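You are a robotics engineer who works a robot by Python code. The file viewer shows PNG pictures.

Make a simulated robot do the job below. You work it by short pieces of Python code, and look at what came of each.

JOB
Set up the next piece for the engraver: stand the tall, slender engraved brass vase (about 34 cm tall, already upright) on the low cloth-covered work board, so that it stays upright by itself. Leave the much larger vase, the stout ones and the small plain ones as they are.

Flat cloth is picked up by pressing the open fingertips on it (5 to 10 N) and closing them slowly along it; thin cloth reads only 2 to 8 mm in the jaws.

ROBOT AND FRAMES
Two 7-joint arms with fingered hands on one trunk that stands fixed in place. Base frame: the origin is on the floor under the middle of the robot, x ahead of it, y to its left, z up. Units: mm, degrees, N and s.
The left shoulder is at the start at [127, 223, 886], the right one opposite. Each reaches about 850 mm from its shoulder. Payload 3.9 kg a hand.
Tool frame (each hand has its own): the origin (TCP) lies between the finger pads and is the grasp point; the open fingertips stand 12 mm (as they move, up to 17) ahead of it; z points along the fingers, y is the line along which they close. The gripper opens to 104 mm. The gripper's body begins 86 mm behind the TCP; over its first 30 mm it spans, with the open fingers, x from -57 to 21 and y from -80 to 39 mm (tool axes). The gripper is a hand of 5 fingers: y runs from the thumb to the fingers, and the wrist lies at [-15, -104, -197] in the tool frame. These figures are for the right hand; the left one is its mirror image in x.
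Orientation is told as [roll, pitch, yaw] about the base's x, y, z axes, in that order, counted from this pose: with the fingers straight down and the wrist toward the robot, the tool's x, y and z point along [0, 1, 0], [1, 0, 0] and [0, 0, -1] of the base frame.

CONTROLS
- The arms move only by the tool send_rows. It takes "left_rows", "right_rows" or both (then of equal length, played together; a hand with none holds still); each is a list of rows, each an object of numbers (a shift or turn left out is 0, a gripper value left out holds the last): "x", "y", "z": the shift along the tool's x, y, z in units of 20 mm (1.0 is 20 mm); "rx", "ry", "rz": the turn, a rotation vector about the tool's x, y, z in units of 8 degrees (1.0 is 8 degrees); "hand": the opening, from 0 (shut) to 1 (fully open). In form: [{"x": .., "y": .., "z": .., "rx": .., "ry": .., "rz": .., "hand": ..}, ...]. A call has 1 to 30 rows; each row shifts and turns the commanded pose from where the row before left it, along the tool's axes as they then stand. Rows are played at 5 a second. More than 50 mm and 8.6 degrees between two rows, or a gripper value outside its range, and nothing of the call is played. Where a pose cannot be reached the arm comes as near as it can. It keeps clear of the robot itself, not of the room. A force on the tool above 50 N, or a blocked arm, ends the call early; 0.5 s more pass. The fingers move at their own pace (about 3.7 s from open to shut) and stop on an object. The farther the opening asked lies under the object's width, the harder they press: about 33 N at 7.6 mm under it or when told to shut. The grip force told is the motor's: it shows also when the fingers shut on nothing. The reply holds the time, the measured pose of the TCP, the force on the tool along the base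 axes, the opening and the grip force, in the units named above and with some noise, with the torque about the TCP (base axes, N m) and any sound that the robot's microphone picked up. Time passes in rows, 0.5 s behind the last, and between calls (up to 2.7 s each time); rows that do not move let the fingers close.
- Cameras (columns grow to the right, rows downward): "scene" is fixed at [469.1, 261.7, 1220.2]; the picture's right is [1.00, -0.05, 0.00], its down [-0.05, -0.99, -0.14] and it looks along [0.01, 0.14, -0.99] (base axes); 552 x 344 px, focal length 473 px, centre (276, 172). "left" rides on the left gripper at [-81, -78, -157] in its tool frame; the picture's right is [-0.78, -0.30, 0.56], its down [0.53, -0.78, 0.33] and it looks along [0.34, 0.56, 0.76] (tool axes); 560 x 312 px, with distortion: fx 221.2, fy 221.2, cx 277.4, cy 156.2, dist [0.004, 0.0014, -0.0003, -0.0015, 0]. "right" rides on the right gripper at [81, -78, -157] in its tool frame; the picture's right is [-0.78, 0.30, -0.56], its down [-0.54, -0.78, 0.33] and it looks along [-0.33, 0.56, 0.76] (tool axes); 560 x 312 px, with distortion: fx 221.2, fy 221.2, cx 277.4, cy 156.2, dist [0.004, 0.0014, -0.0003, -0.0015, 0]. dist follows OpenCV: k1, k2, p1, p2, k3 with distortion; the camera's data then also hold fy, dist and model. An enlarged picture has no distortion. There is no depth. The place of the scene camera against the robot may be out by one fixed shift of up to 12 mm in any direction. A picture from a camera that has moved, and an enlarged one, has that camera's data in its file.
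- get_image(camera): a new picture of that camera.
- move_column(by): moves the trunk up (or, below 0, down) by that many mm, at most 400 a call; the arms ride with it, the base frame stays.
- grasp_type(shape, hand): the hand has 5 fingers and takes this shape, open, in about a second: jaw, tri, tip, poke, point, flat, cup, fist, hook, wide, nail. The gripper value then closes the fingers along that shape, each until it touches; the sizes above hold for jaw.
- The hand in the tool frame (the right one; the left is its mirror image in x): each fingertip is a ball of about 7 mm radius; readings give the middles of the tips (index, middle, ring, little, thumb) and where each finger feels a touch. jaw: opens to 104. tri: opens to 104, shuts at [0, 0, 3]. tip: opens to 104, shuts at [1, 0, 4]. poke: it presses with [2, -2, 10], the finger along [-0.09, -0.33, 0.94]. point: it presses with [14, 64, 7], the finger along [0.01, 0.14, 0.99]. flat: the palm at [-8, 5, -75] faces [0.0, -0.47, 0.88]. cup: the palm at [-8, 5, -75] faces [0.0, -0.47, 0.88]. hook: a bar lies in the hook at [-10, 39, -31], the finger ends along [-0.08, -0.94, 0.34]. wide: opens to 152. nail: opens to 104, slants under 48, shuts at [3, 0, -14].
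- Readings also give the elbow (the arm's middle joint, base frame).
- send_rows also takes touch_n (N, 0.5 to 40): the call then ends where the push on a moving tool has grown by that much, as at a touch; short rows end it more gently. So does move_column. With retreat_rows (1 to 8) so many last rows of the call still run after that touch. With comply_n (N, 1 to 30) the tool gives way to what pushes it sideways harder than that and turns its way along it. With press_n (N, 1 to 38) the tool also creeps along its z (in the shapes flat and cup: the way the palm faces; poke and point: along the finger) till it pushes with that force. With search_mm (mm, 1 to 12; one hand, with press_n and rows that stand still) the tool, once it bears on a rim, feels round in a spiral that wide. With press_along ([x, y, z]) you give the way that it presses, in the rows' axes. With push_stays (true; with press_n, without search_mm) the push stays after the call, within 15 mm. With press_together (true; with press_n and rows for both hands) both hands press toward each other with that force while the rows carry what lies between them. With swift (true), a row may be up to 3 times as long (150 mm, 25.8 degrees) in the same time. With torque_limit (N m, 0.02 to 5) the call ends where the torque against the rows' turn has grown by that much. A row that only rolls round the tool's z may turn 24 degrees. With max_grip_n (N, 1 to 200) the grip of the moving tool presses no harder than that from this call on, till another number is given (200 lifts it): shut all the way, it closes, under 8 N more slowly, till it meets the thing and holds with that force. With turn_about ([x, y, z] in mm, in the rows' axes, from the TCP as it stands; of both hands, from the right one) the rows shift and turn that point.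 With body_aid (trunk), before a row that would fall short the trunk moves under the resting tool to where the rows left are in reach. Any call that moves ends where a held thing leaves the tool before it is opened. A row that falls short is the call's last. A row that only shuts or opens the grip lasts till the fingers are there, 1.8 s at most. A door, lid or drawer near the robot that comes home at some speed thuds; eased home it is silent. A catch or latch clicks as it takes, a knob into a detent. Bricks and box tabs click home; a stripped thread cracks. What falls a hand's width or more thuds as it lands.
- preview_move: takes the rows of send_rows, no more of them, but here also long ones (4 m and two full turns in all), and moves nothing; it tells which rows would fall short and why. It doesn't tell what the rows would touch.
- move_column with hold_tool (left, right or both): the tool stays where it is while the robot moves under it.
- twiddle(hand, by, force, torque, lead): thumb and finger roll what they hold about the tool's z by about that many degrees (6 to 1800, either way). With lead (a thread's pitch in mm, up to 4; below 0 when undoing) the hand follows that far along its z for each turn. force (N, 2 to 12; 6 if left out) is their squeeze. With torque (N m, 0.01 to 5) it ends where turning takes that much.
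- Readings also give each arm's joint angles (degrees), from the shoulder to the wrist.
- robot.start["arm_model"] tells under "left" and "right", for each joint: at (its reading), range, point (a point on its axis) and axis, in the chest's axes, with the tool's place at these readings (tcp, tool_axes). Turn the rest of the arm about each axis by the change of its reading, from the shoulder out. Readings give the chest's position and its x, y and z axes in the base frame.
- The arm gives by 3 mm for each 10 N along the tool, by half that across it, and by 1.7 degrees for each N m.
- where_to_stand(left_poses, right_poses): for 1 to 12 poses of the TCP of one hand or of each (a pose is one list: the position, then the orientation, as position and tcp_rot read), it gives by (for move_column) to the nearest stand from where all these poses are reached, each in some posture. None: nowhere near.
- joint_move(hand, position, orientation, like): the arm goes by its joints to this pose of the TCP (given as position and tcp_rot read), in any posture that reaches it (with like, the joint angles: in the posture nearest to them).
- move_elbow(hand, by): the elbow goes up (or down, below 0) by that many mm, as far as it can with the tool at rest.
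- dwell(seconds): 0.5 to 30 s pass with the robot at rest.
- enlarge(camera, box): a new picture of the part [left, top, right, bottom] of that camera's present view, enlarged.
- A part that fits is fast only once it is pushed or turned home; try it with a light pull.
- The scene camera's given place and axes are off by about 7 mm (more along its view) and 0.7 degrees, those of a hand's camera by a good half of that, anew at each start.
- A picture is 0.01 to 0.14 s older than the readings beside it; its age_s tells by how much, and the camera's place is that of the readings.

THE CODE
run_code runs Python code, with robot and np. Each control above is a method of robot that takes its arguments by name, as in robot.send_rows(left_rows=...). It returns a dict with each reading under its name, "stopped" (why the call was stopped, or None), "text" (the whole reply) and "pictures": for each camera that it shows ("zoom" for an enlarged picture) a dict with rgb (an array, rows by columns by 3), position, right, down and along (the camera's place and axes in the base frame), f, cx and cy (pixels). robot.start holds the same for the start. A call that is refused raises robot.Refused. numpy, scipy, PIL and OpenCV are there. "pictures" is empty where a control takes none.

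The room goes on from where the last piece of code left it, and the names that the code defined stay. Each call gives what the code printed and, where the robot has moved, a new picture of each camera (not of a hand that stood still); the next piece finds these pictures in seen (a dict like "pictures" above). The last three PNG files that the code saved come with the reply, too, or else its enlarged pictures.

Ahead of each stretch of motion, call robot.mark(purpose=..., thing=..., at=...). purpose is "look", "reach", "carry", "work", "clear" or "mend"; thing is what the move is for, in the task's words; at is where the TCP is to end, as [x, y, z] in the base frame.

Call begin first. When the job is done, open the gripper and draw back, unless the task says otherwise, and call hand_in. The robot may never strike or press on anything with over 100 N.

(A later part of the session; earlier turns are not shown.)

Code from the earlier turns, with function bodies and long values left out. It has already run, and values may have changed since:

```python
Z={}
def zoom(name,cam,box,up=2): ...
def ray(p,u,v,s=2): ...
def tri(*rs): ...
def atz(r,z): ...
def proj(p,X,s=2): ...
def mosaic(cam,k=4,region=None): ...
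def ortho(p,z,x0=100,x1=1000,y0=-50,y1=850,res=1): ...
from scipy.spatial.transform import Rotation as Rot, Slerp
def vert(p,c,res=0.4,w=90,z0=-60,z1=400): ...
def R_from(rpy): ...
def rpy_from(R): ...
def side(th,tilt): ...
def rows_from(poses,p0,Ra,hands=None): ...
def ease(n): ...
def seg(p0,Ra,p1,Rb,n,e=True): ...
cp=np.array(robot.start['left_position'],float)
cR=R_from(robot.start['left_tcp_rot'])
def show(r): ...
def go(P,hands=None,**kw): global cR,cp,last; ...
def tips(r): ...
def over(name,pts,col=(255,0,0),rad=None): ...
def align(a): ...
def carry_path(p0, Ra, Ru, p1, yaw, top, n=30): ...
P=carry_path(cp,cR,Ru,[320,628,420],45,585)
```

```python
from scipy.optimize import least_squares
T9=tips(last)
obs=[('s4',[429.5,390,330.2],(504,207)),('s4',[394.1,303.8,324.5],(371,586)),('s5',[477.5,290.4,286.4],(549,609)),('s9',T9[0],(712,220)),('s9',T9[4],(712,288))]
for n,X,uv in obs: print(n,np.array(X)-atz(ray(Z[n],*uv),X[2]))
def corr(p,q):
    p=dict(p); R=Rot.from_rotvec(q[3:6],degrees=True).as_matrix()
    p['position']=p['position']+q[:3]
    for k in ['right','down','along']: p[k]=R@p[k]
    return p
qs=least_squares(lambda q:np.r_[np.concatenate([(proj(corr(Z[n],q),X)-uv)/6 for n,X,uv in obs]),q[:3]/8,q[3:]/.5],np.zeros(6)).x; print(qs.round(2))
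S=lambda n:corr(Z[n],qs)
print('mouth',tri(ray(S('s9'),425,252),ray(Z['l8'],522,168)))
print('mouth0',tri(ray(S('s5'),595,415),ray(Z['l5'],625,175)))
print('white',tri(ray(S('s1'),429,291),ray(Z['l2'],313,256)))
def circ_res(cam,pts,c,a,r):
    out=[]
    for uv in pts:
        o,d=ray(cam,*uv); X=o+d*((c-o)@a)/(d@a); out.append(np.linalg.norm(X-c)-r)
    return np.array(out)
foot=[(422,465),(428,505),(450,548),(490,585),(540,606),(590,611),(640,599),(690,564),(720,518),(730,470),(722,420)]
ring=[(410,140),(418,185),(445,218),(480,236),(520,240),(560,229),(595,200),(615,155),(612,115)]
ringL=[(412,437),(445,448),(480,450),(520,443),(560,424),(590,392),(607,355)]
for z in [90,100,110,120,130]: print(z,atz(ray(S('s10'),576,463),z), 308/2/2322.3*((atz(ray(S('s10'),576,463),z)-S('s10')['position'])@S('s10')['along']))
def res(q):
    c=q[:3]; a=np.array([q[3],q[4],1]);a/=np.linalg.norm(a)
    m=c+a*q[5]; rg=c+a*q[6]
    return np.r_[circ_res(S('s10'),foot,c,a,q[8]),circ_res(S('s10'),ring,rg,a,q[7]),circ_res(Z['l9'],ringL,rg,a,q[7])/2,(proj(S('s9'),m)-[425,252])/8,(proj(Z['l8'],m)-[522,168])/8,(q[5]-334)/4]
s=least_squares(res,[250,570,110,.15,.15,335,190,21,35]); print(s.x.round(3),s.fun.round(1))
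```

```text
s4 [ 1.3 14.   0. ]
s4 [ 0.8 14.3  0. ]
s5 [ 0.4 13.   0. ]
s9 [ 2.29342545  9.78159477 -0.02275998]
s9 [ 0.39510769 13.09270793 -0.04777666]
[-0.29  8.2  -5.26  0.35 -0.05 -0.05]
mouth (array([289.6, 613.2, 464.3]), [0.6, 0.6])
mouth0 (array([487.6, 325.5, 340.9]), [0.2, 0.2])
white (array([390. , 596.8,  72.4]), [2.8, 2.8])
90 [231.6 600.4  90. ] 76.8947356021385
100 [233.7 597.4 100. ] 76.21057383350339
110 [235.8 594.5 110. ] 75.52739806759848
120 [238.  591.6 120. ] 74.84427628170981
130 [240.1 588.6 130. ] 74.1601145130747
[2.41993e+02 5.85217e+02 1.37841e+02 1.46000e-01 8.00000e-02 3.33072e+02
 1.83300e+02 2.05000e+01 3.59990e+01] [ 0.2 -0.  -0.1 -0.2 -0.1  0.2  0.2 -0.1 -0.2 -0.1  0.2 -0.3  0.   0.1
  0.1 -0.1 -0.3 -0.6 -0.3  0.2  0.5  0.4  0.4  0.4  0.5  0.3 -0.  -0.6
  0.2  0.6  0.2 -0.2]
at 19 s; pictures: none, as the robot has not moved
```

```python
print(tri(ray(S('s3'),518,565),ray(Z['l3'],771,457)))
print(tri(ray(S('s3'),700,362),ray(Z['l9'],868,597)))
print(tri(ray(S('s3'),609,317),ray(Z['l9'],741,516)))
q=s.x; a=np.array([q[3],q[4],1]);a/=np.linalg.norm(a); mouth=q[:3]+a*q[5]
A=align(a); Rn=A@cR
tgt=np.array([305,622,448.])
pn=tgt+A@(cp-mouth); print(mouth,pn,Rn.round(3),rpy_from(Rn))
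h=Rn[:,2]*[1,1,0]; h/=np.linalg.norm(h)
P=seg(cp,cR,pn,Rn,10)
print(robot.preview_move(left_rows=rows_from(P+seg(pn,Rn,pn-[0,0,55],Rn,3,False)+seg(pn-[0,0,55],Rn,pn-[0,0,50]-130*h,Rn,4,False),cp,cR))['text'])
```

```text
(array([ 282.4,  653.2, -219.4]), [21.3, 21.3])
(array([405.2, 633.8,  84.8]), [1.2, 1.2])
(array([368.6, 658. ,  60.5]), [4.6, 4.6])
[289.90956701 611.4910268  466.40011776] [341.35784713 641.94562952 407.85986924] [[-0.321 -0.427  0.845]
 [-0.076  0.901  0.427]
 [-0.944  0.072 -0.322]] [-71.19164337  -4.13843181 115.37827192]
every row is in reach
left fingertips at the last pose, as now bent (base frame): [[228.0, 587.0, 365.0], [221.0, 584.0, 350.0], [216.0, 576.0, 336.0], [198.0, 578.0, 324.0], [226.0, 581.0, 359.0]]
at 19 s; pictures: scene
```

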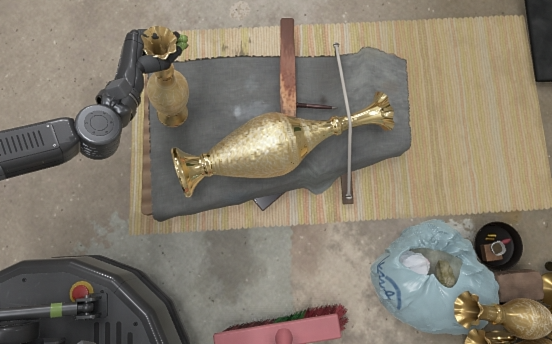

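```python
robot.mark(purpose='carry',thing='tall slender engraved brass vase',at=[float(x) for x in pn])
r=go(P)
zoom('s12','scene',[140,15,210,75]); zoom('s13','scene',[155,55,225,125]); zoom('l12','left',[150,110,400,312]);
```

```text
stopped: None
t: 21.0
left_position: [339.9, 641.9, 410.1]
left_tcp_rot: [-71.2, -4.1, 115.5]
left_contact_force: [0.2, 1.5, -3.1]
left_torque: [0.11, -0.16, 0.03]
left_gripper_width: 0.0
left_finger_force: 32.9
left_shape: jaw
left_fingertips: [[-5.6, 2.0, 2.9], [10.5, 0.3, 0.7], [26.2, -4.2, -3.4], [42.7, 0.9, -12.5], [1.3, -4.3, 1.6]]
left_touch: [[-10.3, 16.4, -47.1], -, -, [47.3, 5.1, -28.7], [-2.0, -16.9, -40.5]]
left_joint angles: [-6.5, 20.2, 20.5, 82.7, 106.1, 40.6, 15.0]
left_elbow: [-11.8, 342.7, 613.3]
left joints allow a turn about the tool's z of: [360.0, -40.0]
trunk travel left (down, up): [-42.0, 349.0]
chest position: [90.7, 2.8, 900.8]
chest axes: [[0.9087, -0.001, -0.4175], [0.0, 1.0, -0.0023], [0.4175, 0.0021, 0.9087]]
cmd [341.4 641.9 407.9] [-71.2  -4.1 115.4]
s12 {'position': array([ 469.1,  261.7, 1220.2]), 'right': array([ 0.9988, -0.0494,  0.    ]), 'down': array([-0.0489, -0.9885, -0.1428]), 'along': array([ 0.0071,  0.1427, -0.9897]), 'f': 2709.4, 'cx': 855.1, 'cy': 900.1, 'age_s': 0.071, 'rgb': (344, 552, 3)}
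s13 {'position': array([ 469.1,  261.7, 1220.2]), 'right': array([ 0.9988, -0.0494,  0.    ]), 'down': array([-0.0489, -0.9885, -0.1428]), 'along': array([ 0.0071,  0.1427, -0.9897]), 'f': 2322.3, 'cx': 698.6, 'cy': 575.0, 'age_s': 0.071, 'rgb': (344, 552, 3)}
l12 {'position': array([268.9, 510.1, 532.7]), 'right': array([0.8458, 0.0329, 0.5323]), 'down': array([ 0.443 , -0.5993, -0.6668]), 'along': array([ 0.2971,  0.7999, -0.5214]), 'f': 342.0, 'cx': 283.1, 'cy': 71.3, 'age_s': 0.085, 'rgb': (312, 560, 3)}
at 21 s; pictures: scene, left, s12.png, s13.png, l12.png
```

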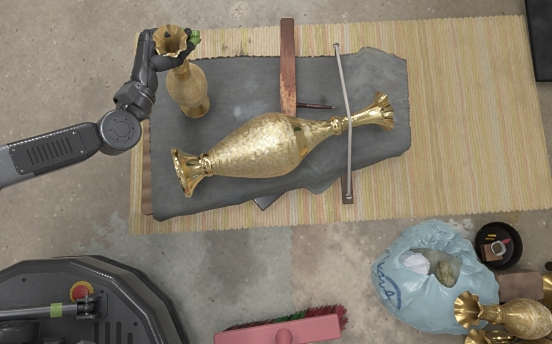

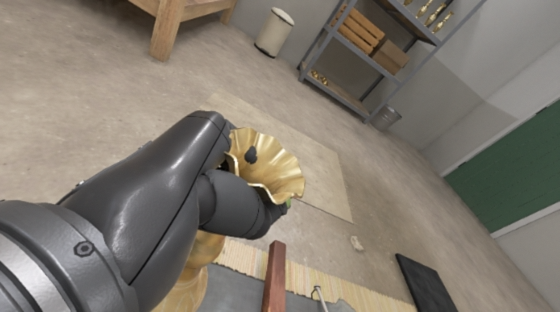

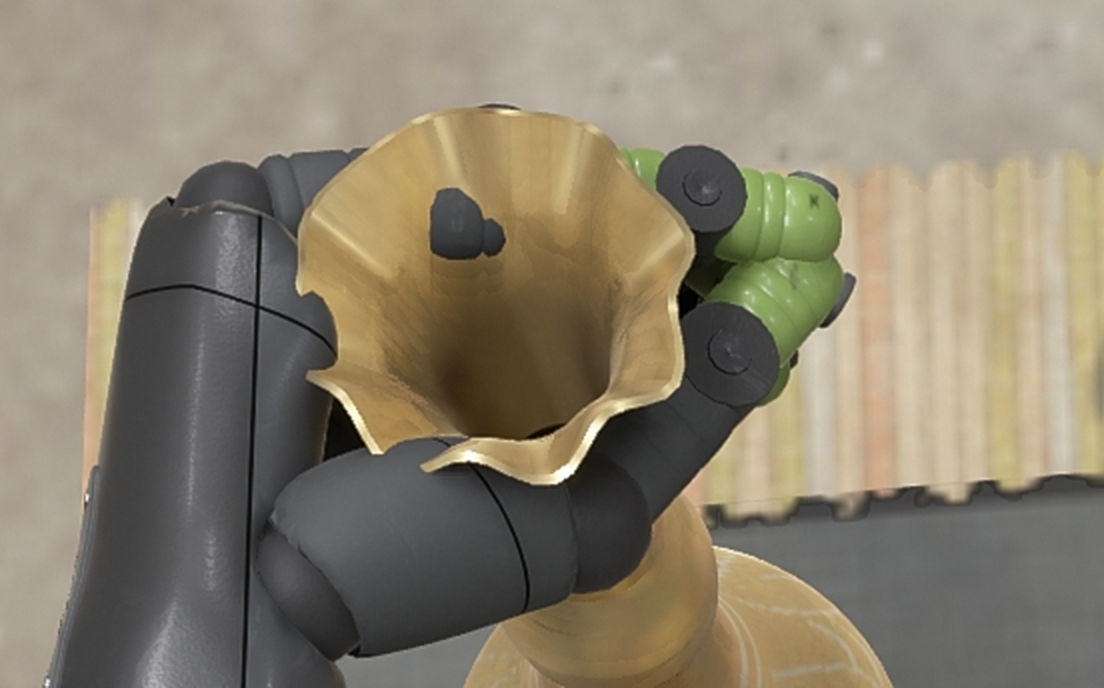

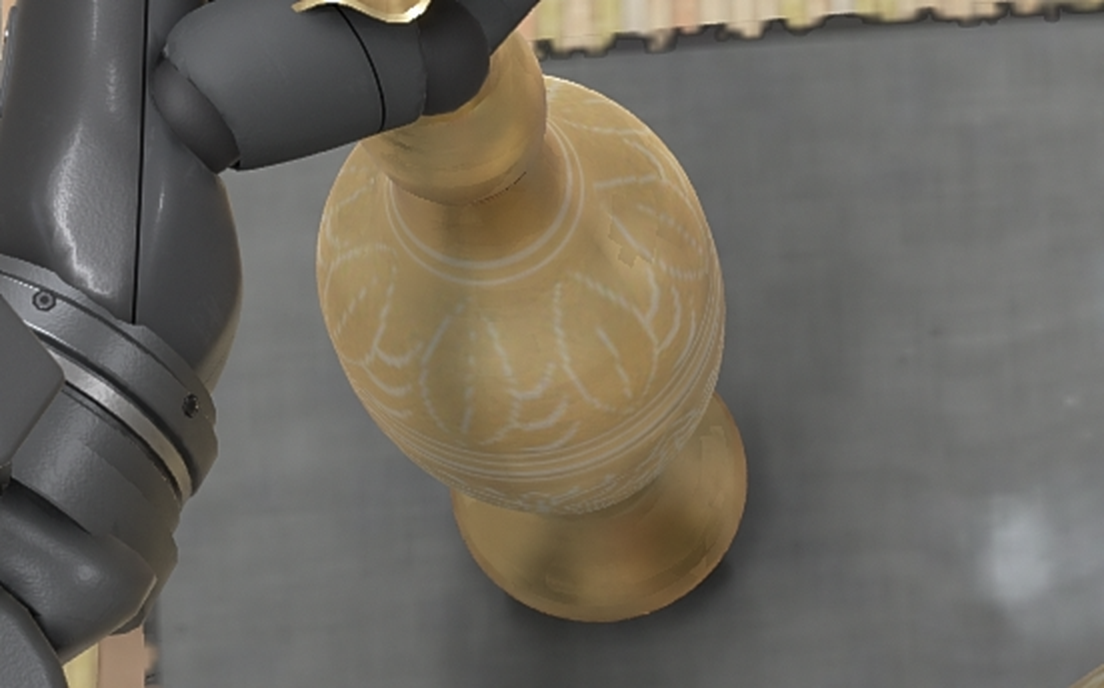

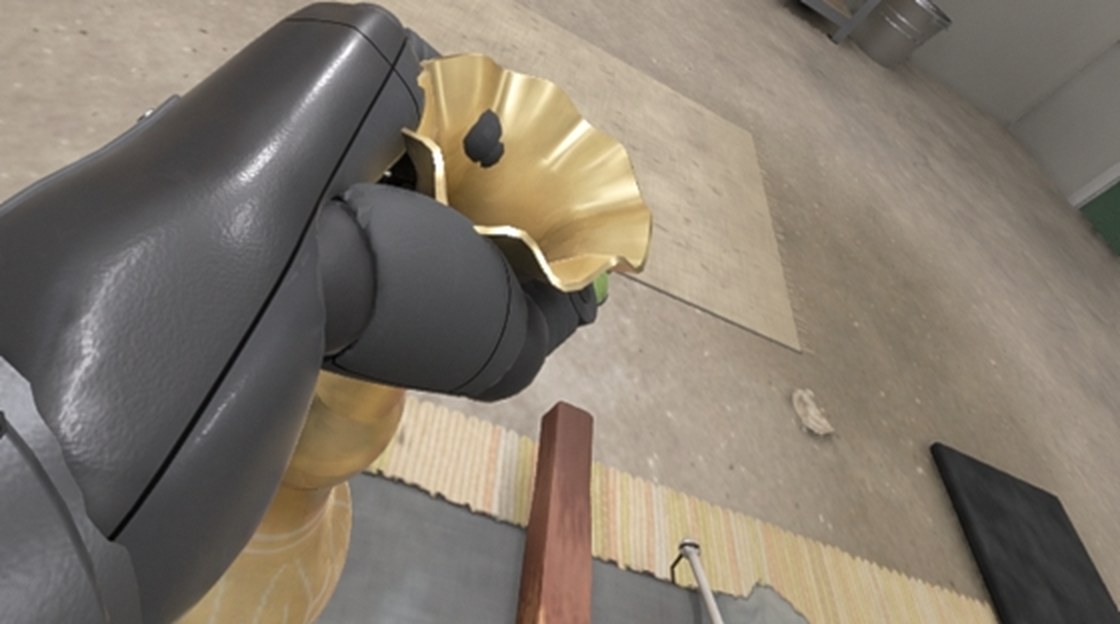

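```python
def fit(sn,foot,ring,mn,muv,ln,luv):
    def res(q):
        c=q[:3]; a=np.array([q[3],q[4],1]);a/=np.linalg.norm(a)
        m=c+a*333; rg=c+a*183.3
        return np.r_[circ_res(S(sn),foot,c,a,36),circ_res(S(sn),ring,rg,a,20.5),(proj(S(mn),m)-muv)/8,(proj(Z[ln],m)-luv)/8]
    s=least_squares(res,[290,600,110,0,0]); q=s.x
    a=np.array([q[3],q[4],1]);a/=np.linalg.norm(a)
    print('foot',q[:3].round(1),'mouth',(q[:3]+333*a).round(1),'axis',a.round(3),np.degrees(np.arccos(a[2])).round(1),s.fun.round(1))
    return q[:3],q[:3]+333*a,a
ft,mouth,a=fit('s13',[(454,497),(465,545),(497,587),(545,614),(600,623),(655,612),(703,580),(735,535),(747,480),(740,435)],[(390,205),(402,243),(435,273),(480,284),(525,275),(563,245),(582,195),(575,150)],'s12',[495,292],'l12',[523,167])
```

```text
foot [291.4 609.9 117.2] mouth [305.4 621.5 449.7] axis [0.042 0.035 0.999] 3.1 [-0.6  0.1  0.2  0.   0.1  0.1 -0.1 -0.1 -0.1  0.  -0.9 -0.2  0.1 -0.
 -0.2 -0.4 -0.7 -0.4 -0.2 -0.3 -0.3 -0.2]
at 21 s; pictures: none, as the robot has not moved
```

```python
A=Rot.from_rotvec(Rot.from_matrix(align(a)).as_rotvec()*1.2).as_matrix(); Rn=A@cR
pn=mouth-[0,0,15]+A@(cp-mouth)
P=seg(cp,cR,pn,Rn,5,False)+seg(pn,Rn,pn-[0,0,28],Rn,14,False)
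print(robot.preview_move(left_rows=rows_from(P,cp,cR))['text'])
robot.mark(purpose='carry',thing='tall slender engraved brass vase',at=[float(x) for x in pn-[0,0,17]])
r=go(P,touch_n=3.5)
zoom('s14','scene',[145,20,215,80]); zoom('s15','scene',[160,55,230,125]); zoom('l14','left',[150,110,400,312]);
```

```text
every row is in reach
left fingertips at the last pose, as now bent (base frame): [[346.0, 647.0, 375.0], [341.0, 643.0, 359.0], [335.0, 637.0, 345.0], [320.0, 637.0, 332.0], [345.0, 640.0, 368.0]]
stopped: stopped in row 14 (left hand): the force on the tool changed by as much as was asked; the commanded pose now lies on the row's line, as far along as the tool got
t: 24.3
left_position: [343.3, 642.4, 384.5]
left_tcp_rot: [-74.7, -5.0, 115.7]
left_contact_force: [-0.3, 0.7, -3.9]
left_torque: [0.1, -0.17, -0.01]
left_gripper_width: 0.0
left_finger_force: 32.6
left_shape: jaw
left_fingertips: [[-6.0, 0.8, 3.3], [10.5, 0.3, 0.7], [26.2, -4.2, -3.4], [43.5, 0.5, -12.2], [1.1, -2.7, 1.4]]
left_touch: [[-11.3, 13.9, -48.0], -, -, [47.5, 4.1, -31.8], [-1.9, -17.5, -41.6]]
left_joint angles: [-1.9, 20.9, 16.6, 71.9, 93.8, 43.5, 30.1]
left_elbow: [7.4, 343.5, 604.7]
left joints allow a turn about the tool's z of: [70.0, -50.0]
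trunk travel left (down, up): [-41.0, 350.0]
chest position: [90.8, 2.8, 900.8]
chest axes: [[0.9086, -0.001, -0.4176], [0.0, 1.0, -0.0023], [0.4176, 0.0021, 0.9086]]
stopped in row 14 (left hand): the force on the tool changed by as much as was asked; the commanded pose now lies on the row's line, as far along as the tool got
cmd [343.3 642.4 384.5] [-74.7  -5.  115.7]
s14 {'position': array([ 469.1,  261.7, 1220.2]), 'right': array([ 0.9988, -0.0494,  0.    ]), 'down': array([-0.0489, -0.9885, -0.1428]), 'along': array([ 0.0071,  0.1427, -0.9897]), 'f': 2709.4, 'cx': 826.4, 'cy': 871.5, 'age_s': 0.096, 'rgb': (344, 552, 3)}
s15 {'position': array([ 469.1,  261.7, 1220.2]), 'right': array([ 0.9988, -0.0494,  0.    ]), 'down': array([-0.0489, -0.9885, -0.1428]), 'along': array([ 0.0071,  0.1427, -0.9897]), 'f': 2322.3, 'cx': 674.1, 'cy': 575.0, 'age_s': 0.096, 'rgb': (344, 552, 3)}
l14 {'position': array([263.8, 506.3, 496.9]), 'right': array([0.8184, 0.0091, 0.5745]), 'down': array([ 0.4754, -0.5723, -0.6682]), 'along': array([ 0.3228,  0.82  , -0.4727]), 'f': 342.0, 'cx': 283.1, 'cy': 71.3, 'age_s': 0.077, 'rgb': (312, 560, 3)}
at 24 s; pictures: scene, left, s14.png, s15.png, l14.png
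```

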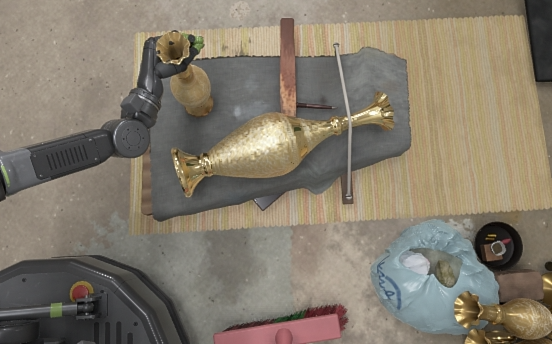

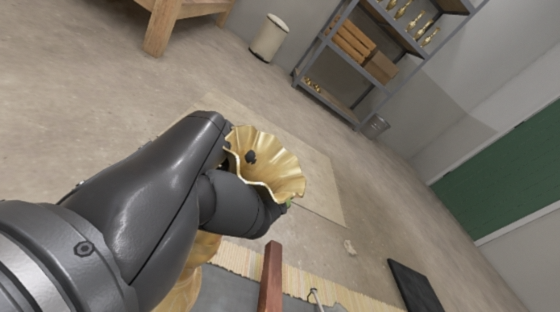

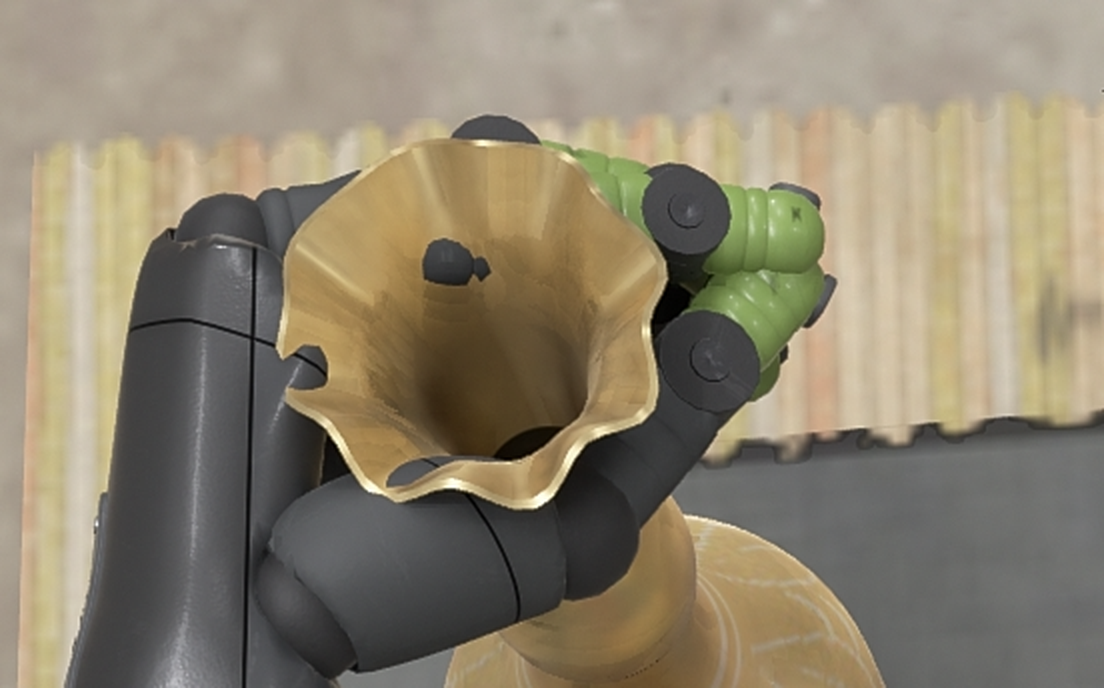

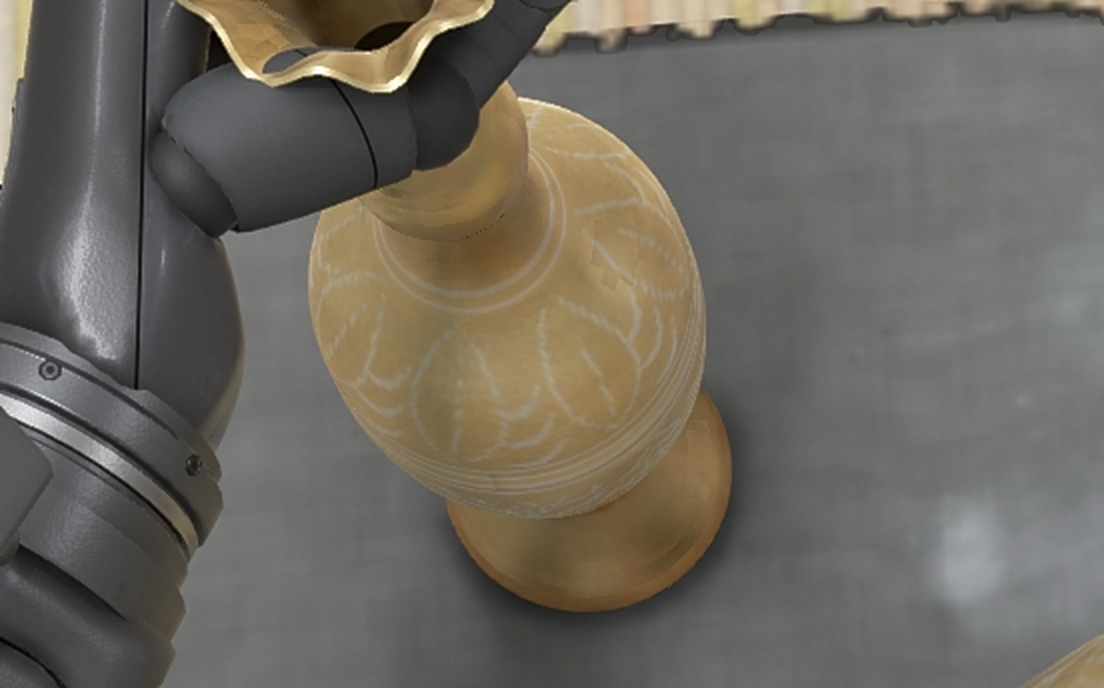

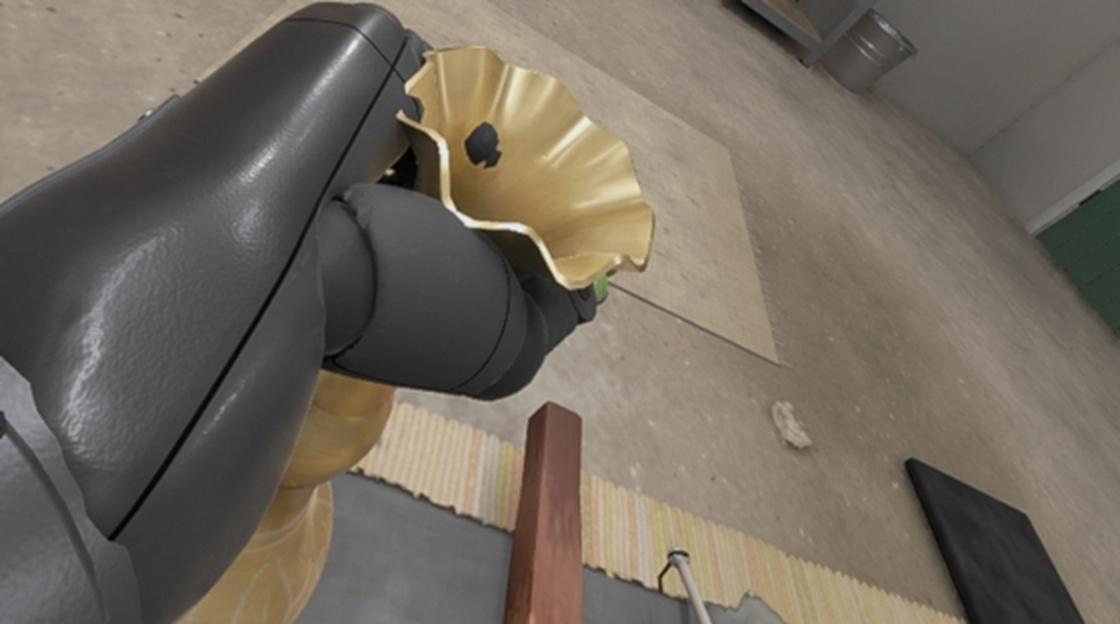

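```python
ft,mouth,a=fit('s15',[(447,505),(462,548),(495,586),(540,607),(590,612),(640,601),(688,568),(720,522),(732,468),(722,420)],[(376,235),(388,272),(420,301),(465,312),(510,302),(548,272),(566,222),(558,178)],'s14',[473,322],'l14',[525,162])
assert np.degrees(np.arccos(a[2]))<3
pn=cp-[0,0,7]
robot.mark(purpose='carry',thing='tall slender engraved brass vase',at=[float(x) for x in pn])
r=go(seg(cp,cR,pn,cR,4,False)+[(pn,cR)]*2,touch_n=12)
zoom('s16','scene',[145,20,215,80]); zoom('s17','scene',[160,55,230,125]); zoom('l16','left',[150,110,400,312]);
```

```text
foot [295.9 620.3  89.3] mouth [304.8 619.8 422.1] axis [ 0.027 -0.001  1.   ] 1.5 [-0.4  0.3  0.7  0.3 -0.1 -0.2 -0.5 -0.2  0.4  0.4 -0.6  0.   0.1 -0.
 -0.2 -0.1 -0.1  0.1 -0.1 -0.4  0.2  0.4]
stopped: None
t: 26.0
left_position: [342.7, 642.2, 378.2]
left_tcp_rot: [-74.3, -5.1, 115.8]
left_contact_force: [-0.8, 0.4, 1.6]
left_mean force: [0.17, 0.44, 2.47]
left_torque: [0.03, 0.06, -0.02]
left_gripper_width: 0.0
left_finger_force: 32.8
left_shape: jaw
left_fingertips: [[-5.9, 1.3, 3.7], [10.5, 0.3, 0.7], [26.2, -4.2, -3.4], [41.8, 0.2, -13.1], [1.5, -2.2, 0.8]]
left_touch: [[-11.6, 13.5, -50.2], -, -, [47.8, 4.8, -33.0], [-8.7, -17.3, -60.2]]
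left_joint angles: [-1.2, 21.0, 16.2, 70.3, 93.2, 43.4, 30.9]
left_elbow: [10.0, 346.0, 602.3]
left joints allow a turn about the tool's z of: [60.0, -50.0]
trunk travel left (down, up): [-41.0, 350.0]
chest position: [91.0, 2.7, 900.9]
chest axes: [[0.9088, -0.0006, -0.4172], [0.0, 1.0, -0.0016], [0.4172, 0.0015, 0.9088]]
cmd [343.3 642.4 377.5] [-74.7  -5.  115.7]
s16 {'position': array([ 469.1,  261.7, 1220.2]), 'right': array([ 0.9988, -0.0494,  0.    ]), 'down': array([-0.0489, -0.9885, -0.1428]), 'along': array([ 0.0071,  0.1427, -0.9897]), 'f': 2709.4, 'cx': 826.4, 'cy': 871.5, 'age_s': 0.088, 'rgb': (344, 552, 3)}
s17 {'position': array([ 469.1,  261.7, 1220.2]), 'right': array([ 0.9988, -0.0494,  0.    ]), 'down': array([-0.0489, -0.9885, -0.1428]), 'along': array([ 0.0071,  0.1427, -0.9897]), 'f': 2322.3, 'cx': 674.1, 'cy': 575.0, 'age_s': 0.088, 'rgb': (344, 552, 3)}
l16 {'position': array([264.6, 507. , 491.4]), 'right': array([0.8235, 0.0117, 0.5672]), 'down': array([ 0.47  , -0.5739, -0.6706]), 'along': array([ 0.3177,  0.8188, -0.4781]), 'f': 342.0, 'cx': 283.1, 'cy': 71.3, 'age_s': 0.069, 'rgb': (312, 560, 3)}
at 26 s; pictures: scene, left, s16.png, s17.png, l16.png
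```

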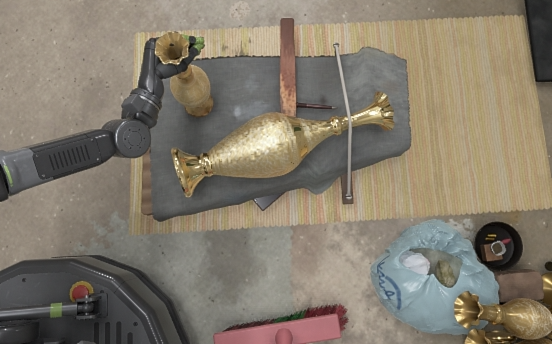

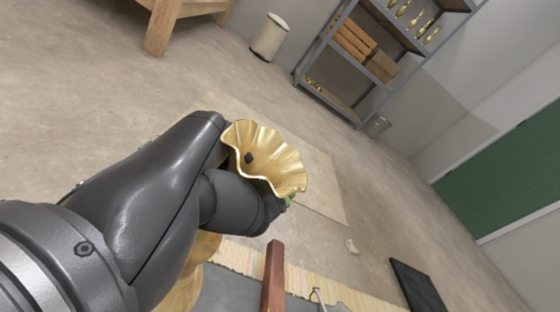

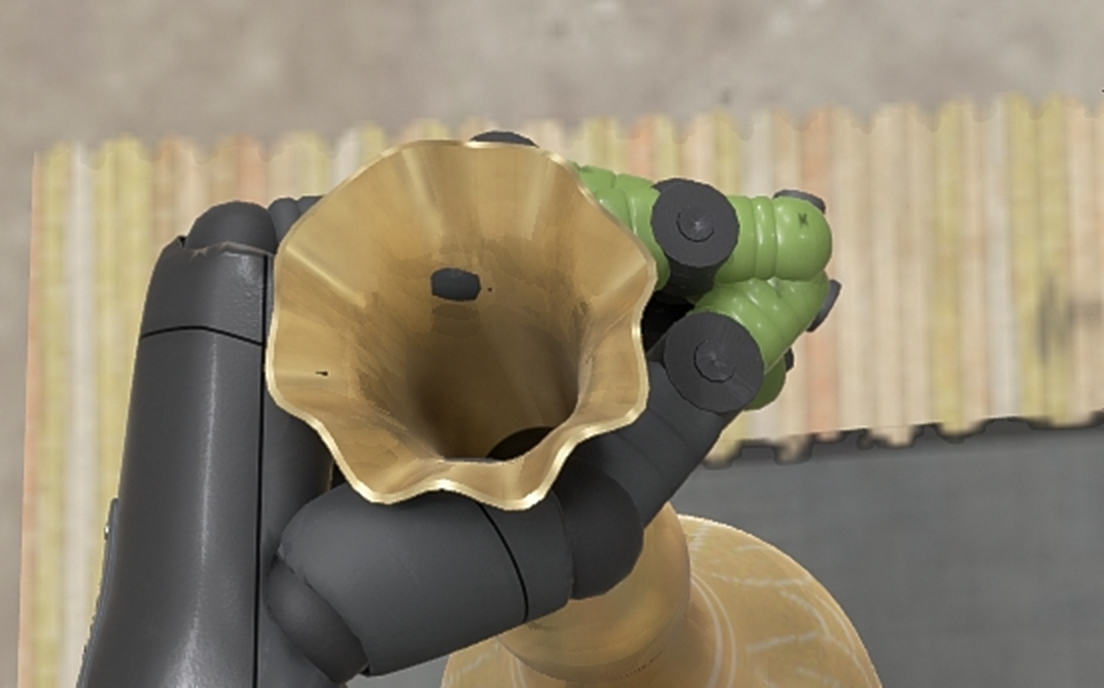

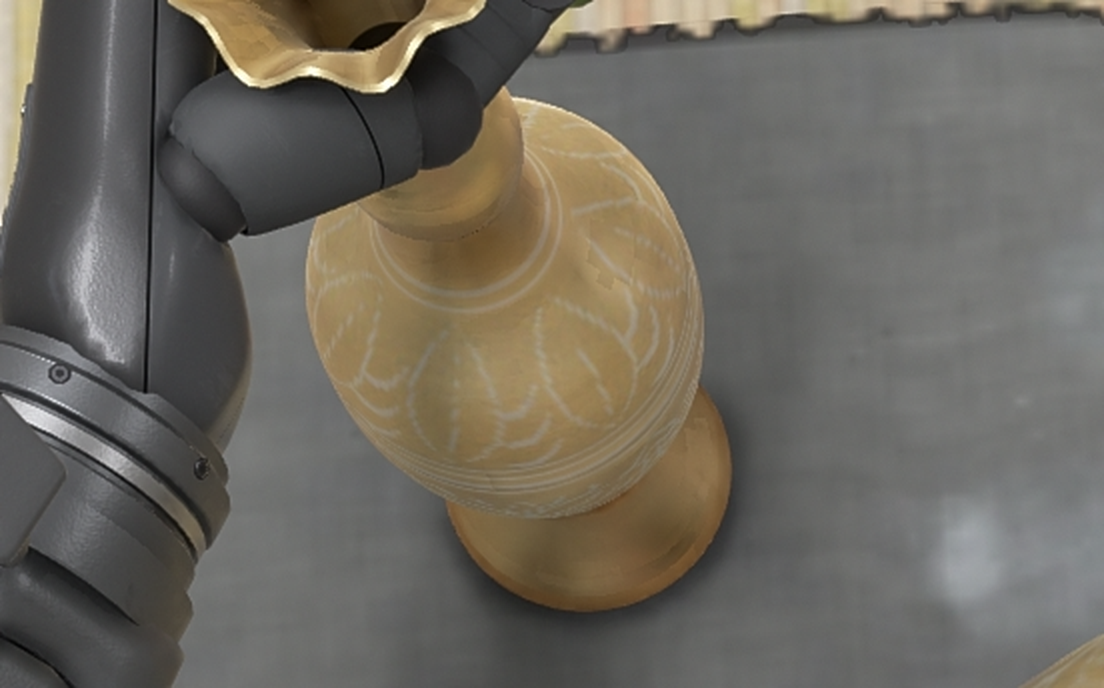

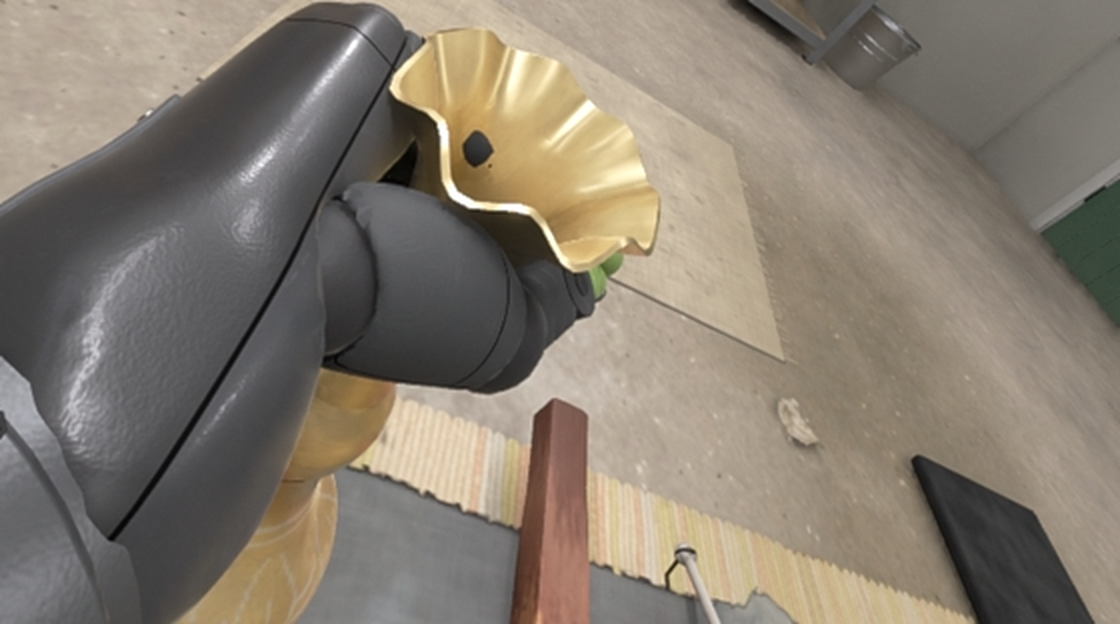

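```python
h=cR[:,2]*[1,1,0]; h/=np.linalg.norm(h); end=cp-150*h
robot.mark(purpose='clear',thing='tall slender engraved brass vase',at=[float(x) for x in end])
hs=[0.04,0.08,0.13,0.18,0.24,0.3,0.36,0.42,0.48,0.54,0.6,0.66,0.72,0.78,0.84,0.9]
r=go([(cp,cR)]*len(hs),hands=hs)
zoom('s18','scene',[140,10,220,85]); zoom('s19','scene',[160,55,230,125]); zoom('l18','left',[150,110,400,312]);
```

```text
stopped: None
t: 33.1
left_position: [342.6, 642.0, 378.1]
left_tcp_rot: [-73.8, -5.2, 115.5]
left_contact_force: [-0.8, 0.0, -0.4]
left_mean force: [-0.16, 0.18, -0.18]
left_torque: [-0.02, 0.02, -0.01]
left_gripper_width: 93.8
left_finger_force: 0.1
left_shape: jaw
left_fingertips: [[-5.8, 54.2, 4.1], [10.6, 52.7, 4.3], [27.9, 53.6, 0.5], [43.3, 53.0, -16.7], [0.6, -55.1, 2.9]]
left_joint angles: [-1.4, 20.9, 16.5, 70.8, 93.8, 43.0, 29.7]
left_elbow: [11.5, 344.7, 600.2]
left joints allow a turn about the tool's z of: [60.0, -50.0]
trunk travel left (down, up): [-41.0, 350.0]
chest position: [91.1, 2.9, 900.9]
chest axes: [[0.9088, -0.0008, -0.4173], [0.0, 1.0, -0.0019], [0.4173, 0.0017, 0.9088]]
cmd [343.3 642.4 377.5] [-74.7  -5.  115.7]
s18 {'position': array([ 469.1,  261.7, 1220.2]), 'right': array([ 0.9988, -0.0494,  0.    ]), 'down': array([-0.0489, -0.9885, -0.1428]), 'along': array([ 0.0071,  0.1427, -0.9897]), 'f': 2167.5, 'cx': 716.3, 'cy': 743.0, 'age_s': 0.097, 'rgb': (344, 552, 3)}
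s19 {'position': array([ 469.1,  261.7, 1220.2]), 'right': array([ 0.9988, -0.0494,  0.    ]), 'down': array([-0.0489, -0.9885, -0.1428]), 'along': array([ 0.0071,  0.1427, -0.9897]), 'f': 2322.3, 'cx': 674.1, 'cy': 575.0, 'age_s': 0.097, 'rgb': (344, 552, 3)}
l18 {'position': array([265.1, 507.1, 494.2]), 'right': array([0.8285, 0.0107, 0.5599]), 'down': array([ 0.4623, -0.5773, -0.6731]), 'along': array([ 0.316 ,  0.8165, -0.4832]), 'f': 342.0, 'cx': 283.1, 'cy': 71.3, 'age_s': 0.078, 'rgb': (312, 560, 3)}
at 33 s; pictures: scene, left, s18.png, s19.png, l18.png
```

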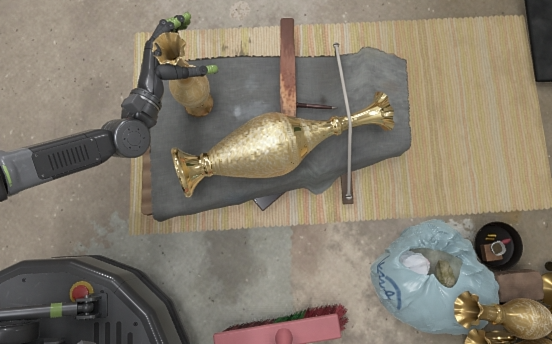

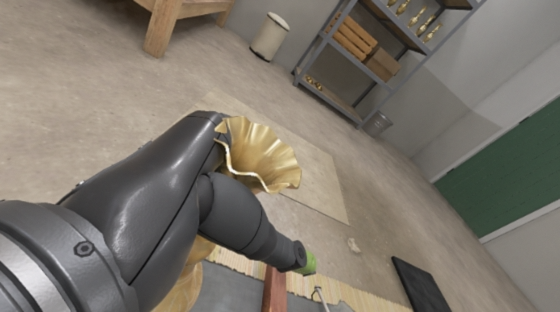

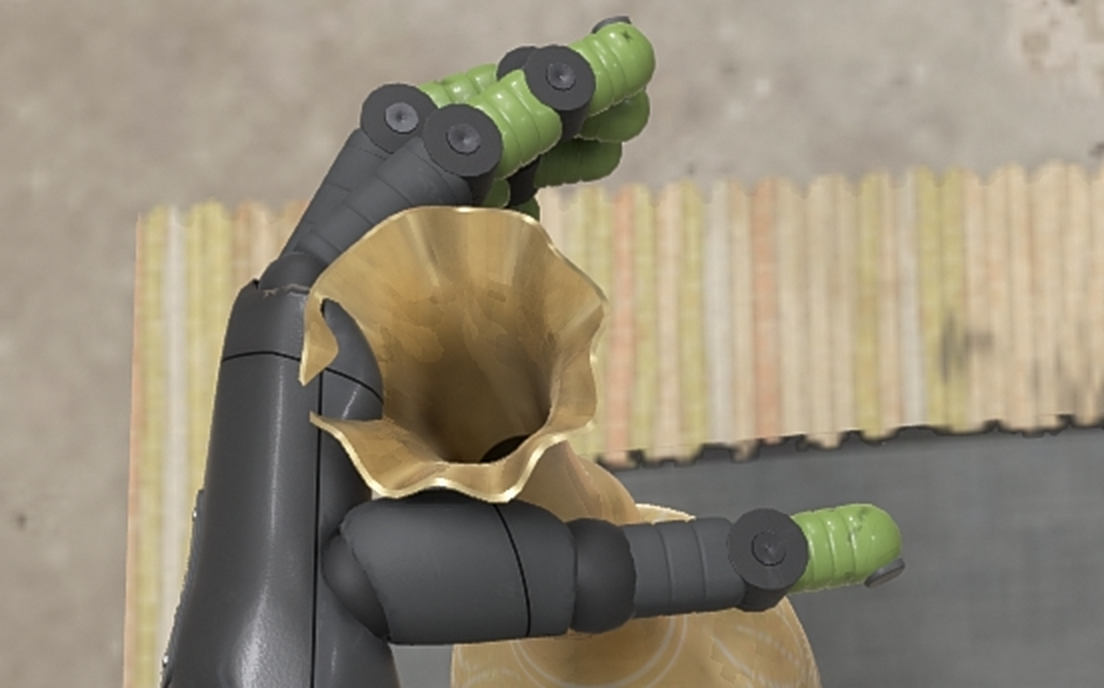

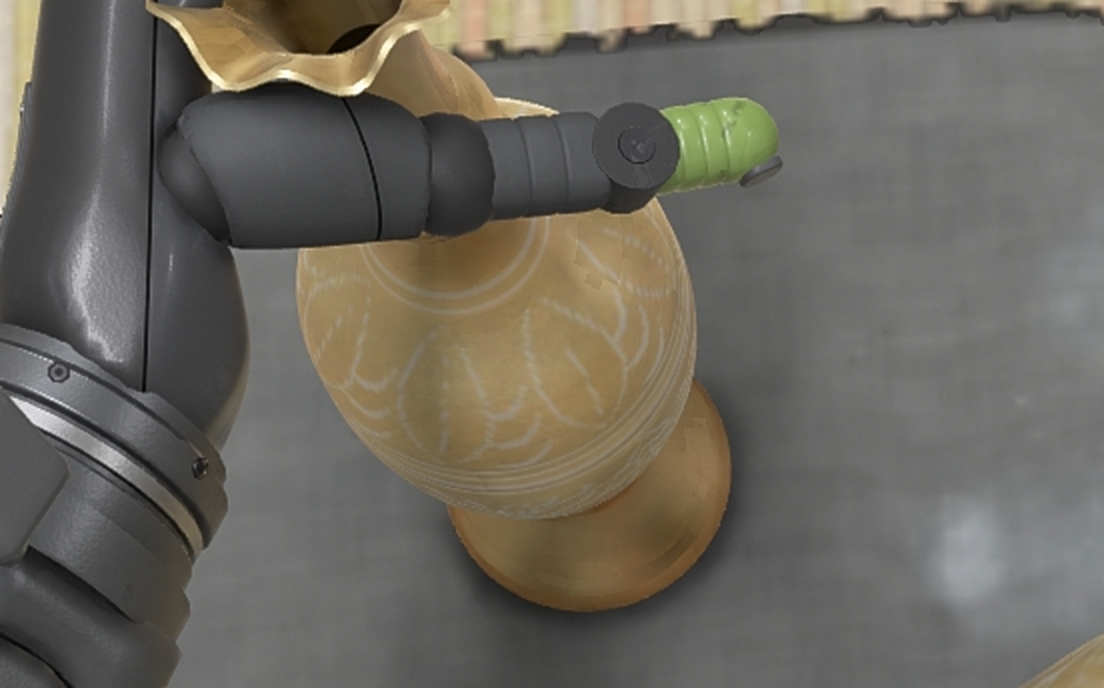

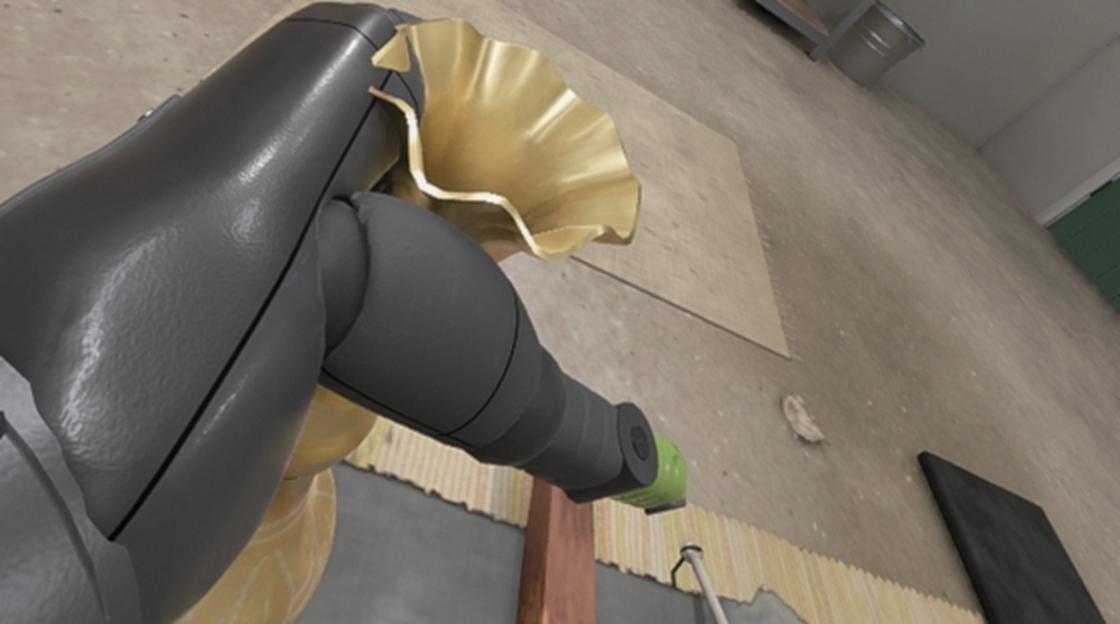

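```python
P=seg(cp,cR,end,cR,14)
pv=robot.preview_move(left_rows=rows_from(P,cp,cR))['text']; print(pv)
assert pv.startswith('every row')
r=go(P,hands=np.minimum(1,0.9+0.035*np.arange(1,15)))
zoom('s20','scene',[120,10,440,250]); zoom('s21','scene',[130,20,240,125]); zoom('l20','left',[150,60,450,312]);
```

```text
every row is in reach
left fingertips at the last pose, as now bent (base frame): [[191.0, 626.0, 387.0], [187.0, 624.0, 370.0], [179.0, 623.0, 355.0], [160.0, 614.0, 345.0], [236.0, 527.0, 371.0]]
stopped: None
t: 36.4
left_position: [208.3, 575.7, 376.9]
left_tcp_rot: [-74.8, -5.1, 115.6]
left_contact_force: [-0.1, 0.0, -0.4]
left_torque: [0.0, 0.0, 0.02]
left_gripper_width: 99.7
left_finger_force: 0.1
left_shape: jaw
left_fingertips: [[-5.6, 57.7, 3.0], [11.1, 59.4, 3.4], [27.8, 60.1, 0.4], [43.6, 54.5, -17.8], [-0.5, -59.0, 0.8]]
left_joint angles: [-20.3, 14.2, 13.6, 79.6, 84.1, 52.5, 44.8]
left_elbow: [-85.3, 308.1, 644.0]
left joints allow a turn about the tool's z of: [90.0, -230.0]
trunk travel left (down, up): [-41.0, 350.0]
chest position: [90.6, 2.6, 900.9]
chest axes: [[0.909, -0.0007, -0.4168], [0.0, 1.0, -0.0016], [0.4168, 0.0014, 0.909]]
cmd [209.7 574.1 377.5] [-74.7  -5.  115.7]
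s20 {'position': array([ 469.1,  261.7, 1220.2]), 'right': array([ 0.9988, -0.0494,  0.    ]), 'down': array([-0.0489, -0.9885, -0.1428]), 'along': array([ 0.0071,  0.1427, -0.9897]), 'f': 677.3, 'cx': 270.3, 'cy': 232.2, 'age_s': 0.089, 'rgb': (344, 552, 3)}
s21 {'position': array([ 469.1,  261.7, 1220.2]), 'right': array([ 0.9988, -0.0494,  0.    ]), 'down': array([-0.0489, -0.9885, -0.1428]), 'along': array([ 0.0071,  0.1427, -0.9897]), 'f': 1548.2, 'cx': 574.1, 'cy': 498.0, 'age_s': 0.089, 'rgb': (344, 552, 3)}
l20 {'position': array([129.4, 437.9, 489.2]), 'right': array([0.8181, 0.0058, 0.575 ]), 'down': array([ 0.4746, -0.5717, -0.6693]), 'along': array([ 0.3249,  0.8204, -0.4705]), 'f': 274.2, 'cx': 251.5, 'cy': 119.0, 'age_s': 0.07, 'rgb': (312, 560, 3)}
at 36 s; pictures: scene, left, s20.png, s21.png, l20.png
```

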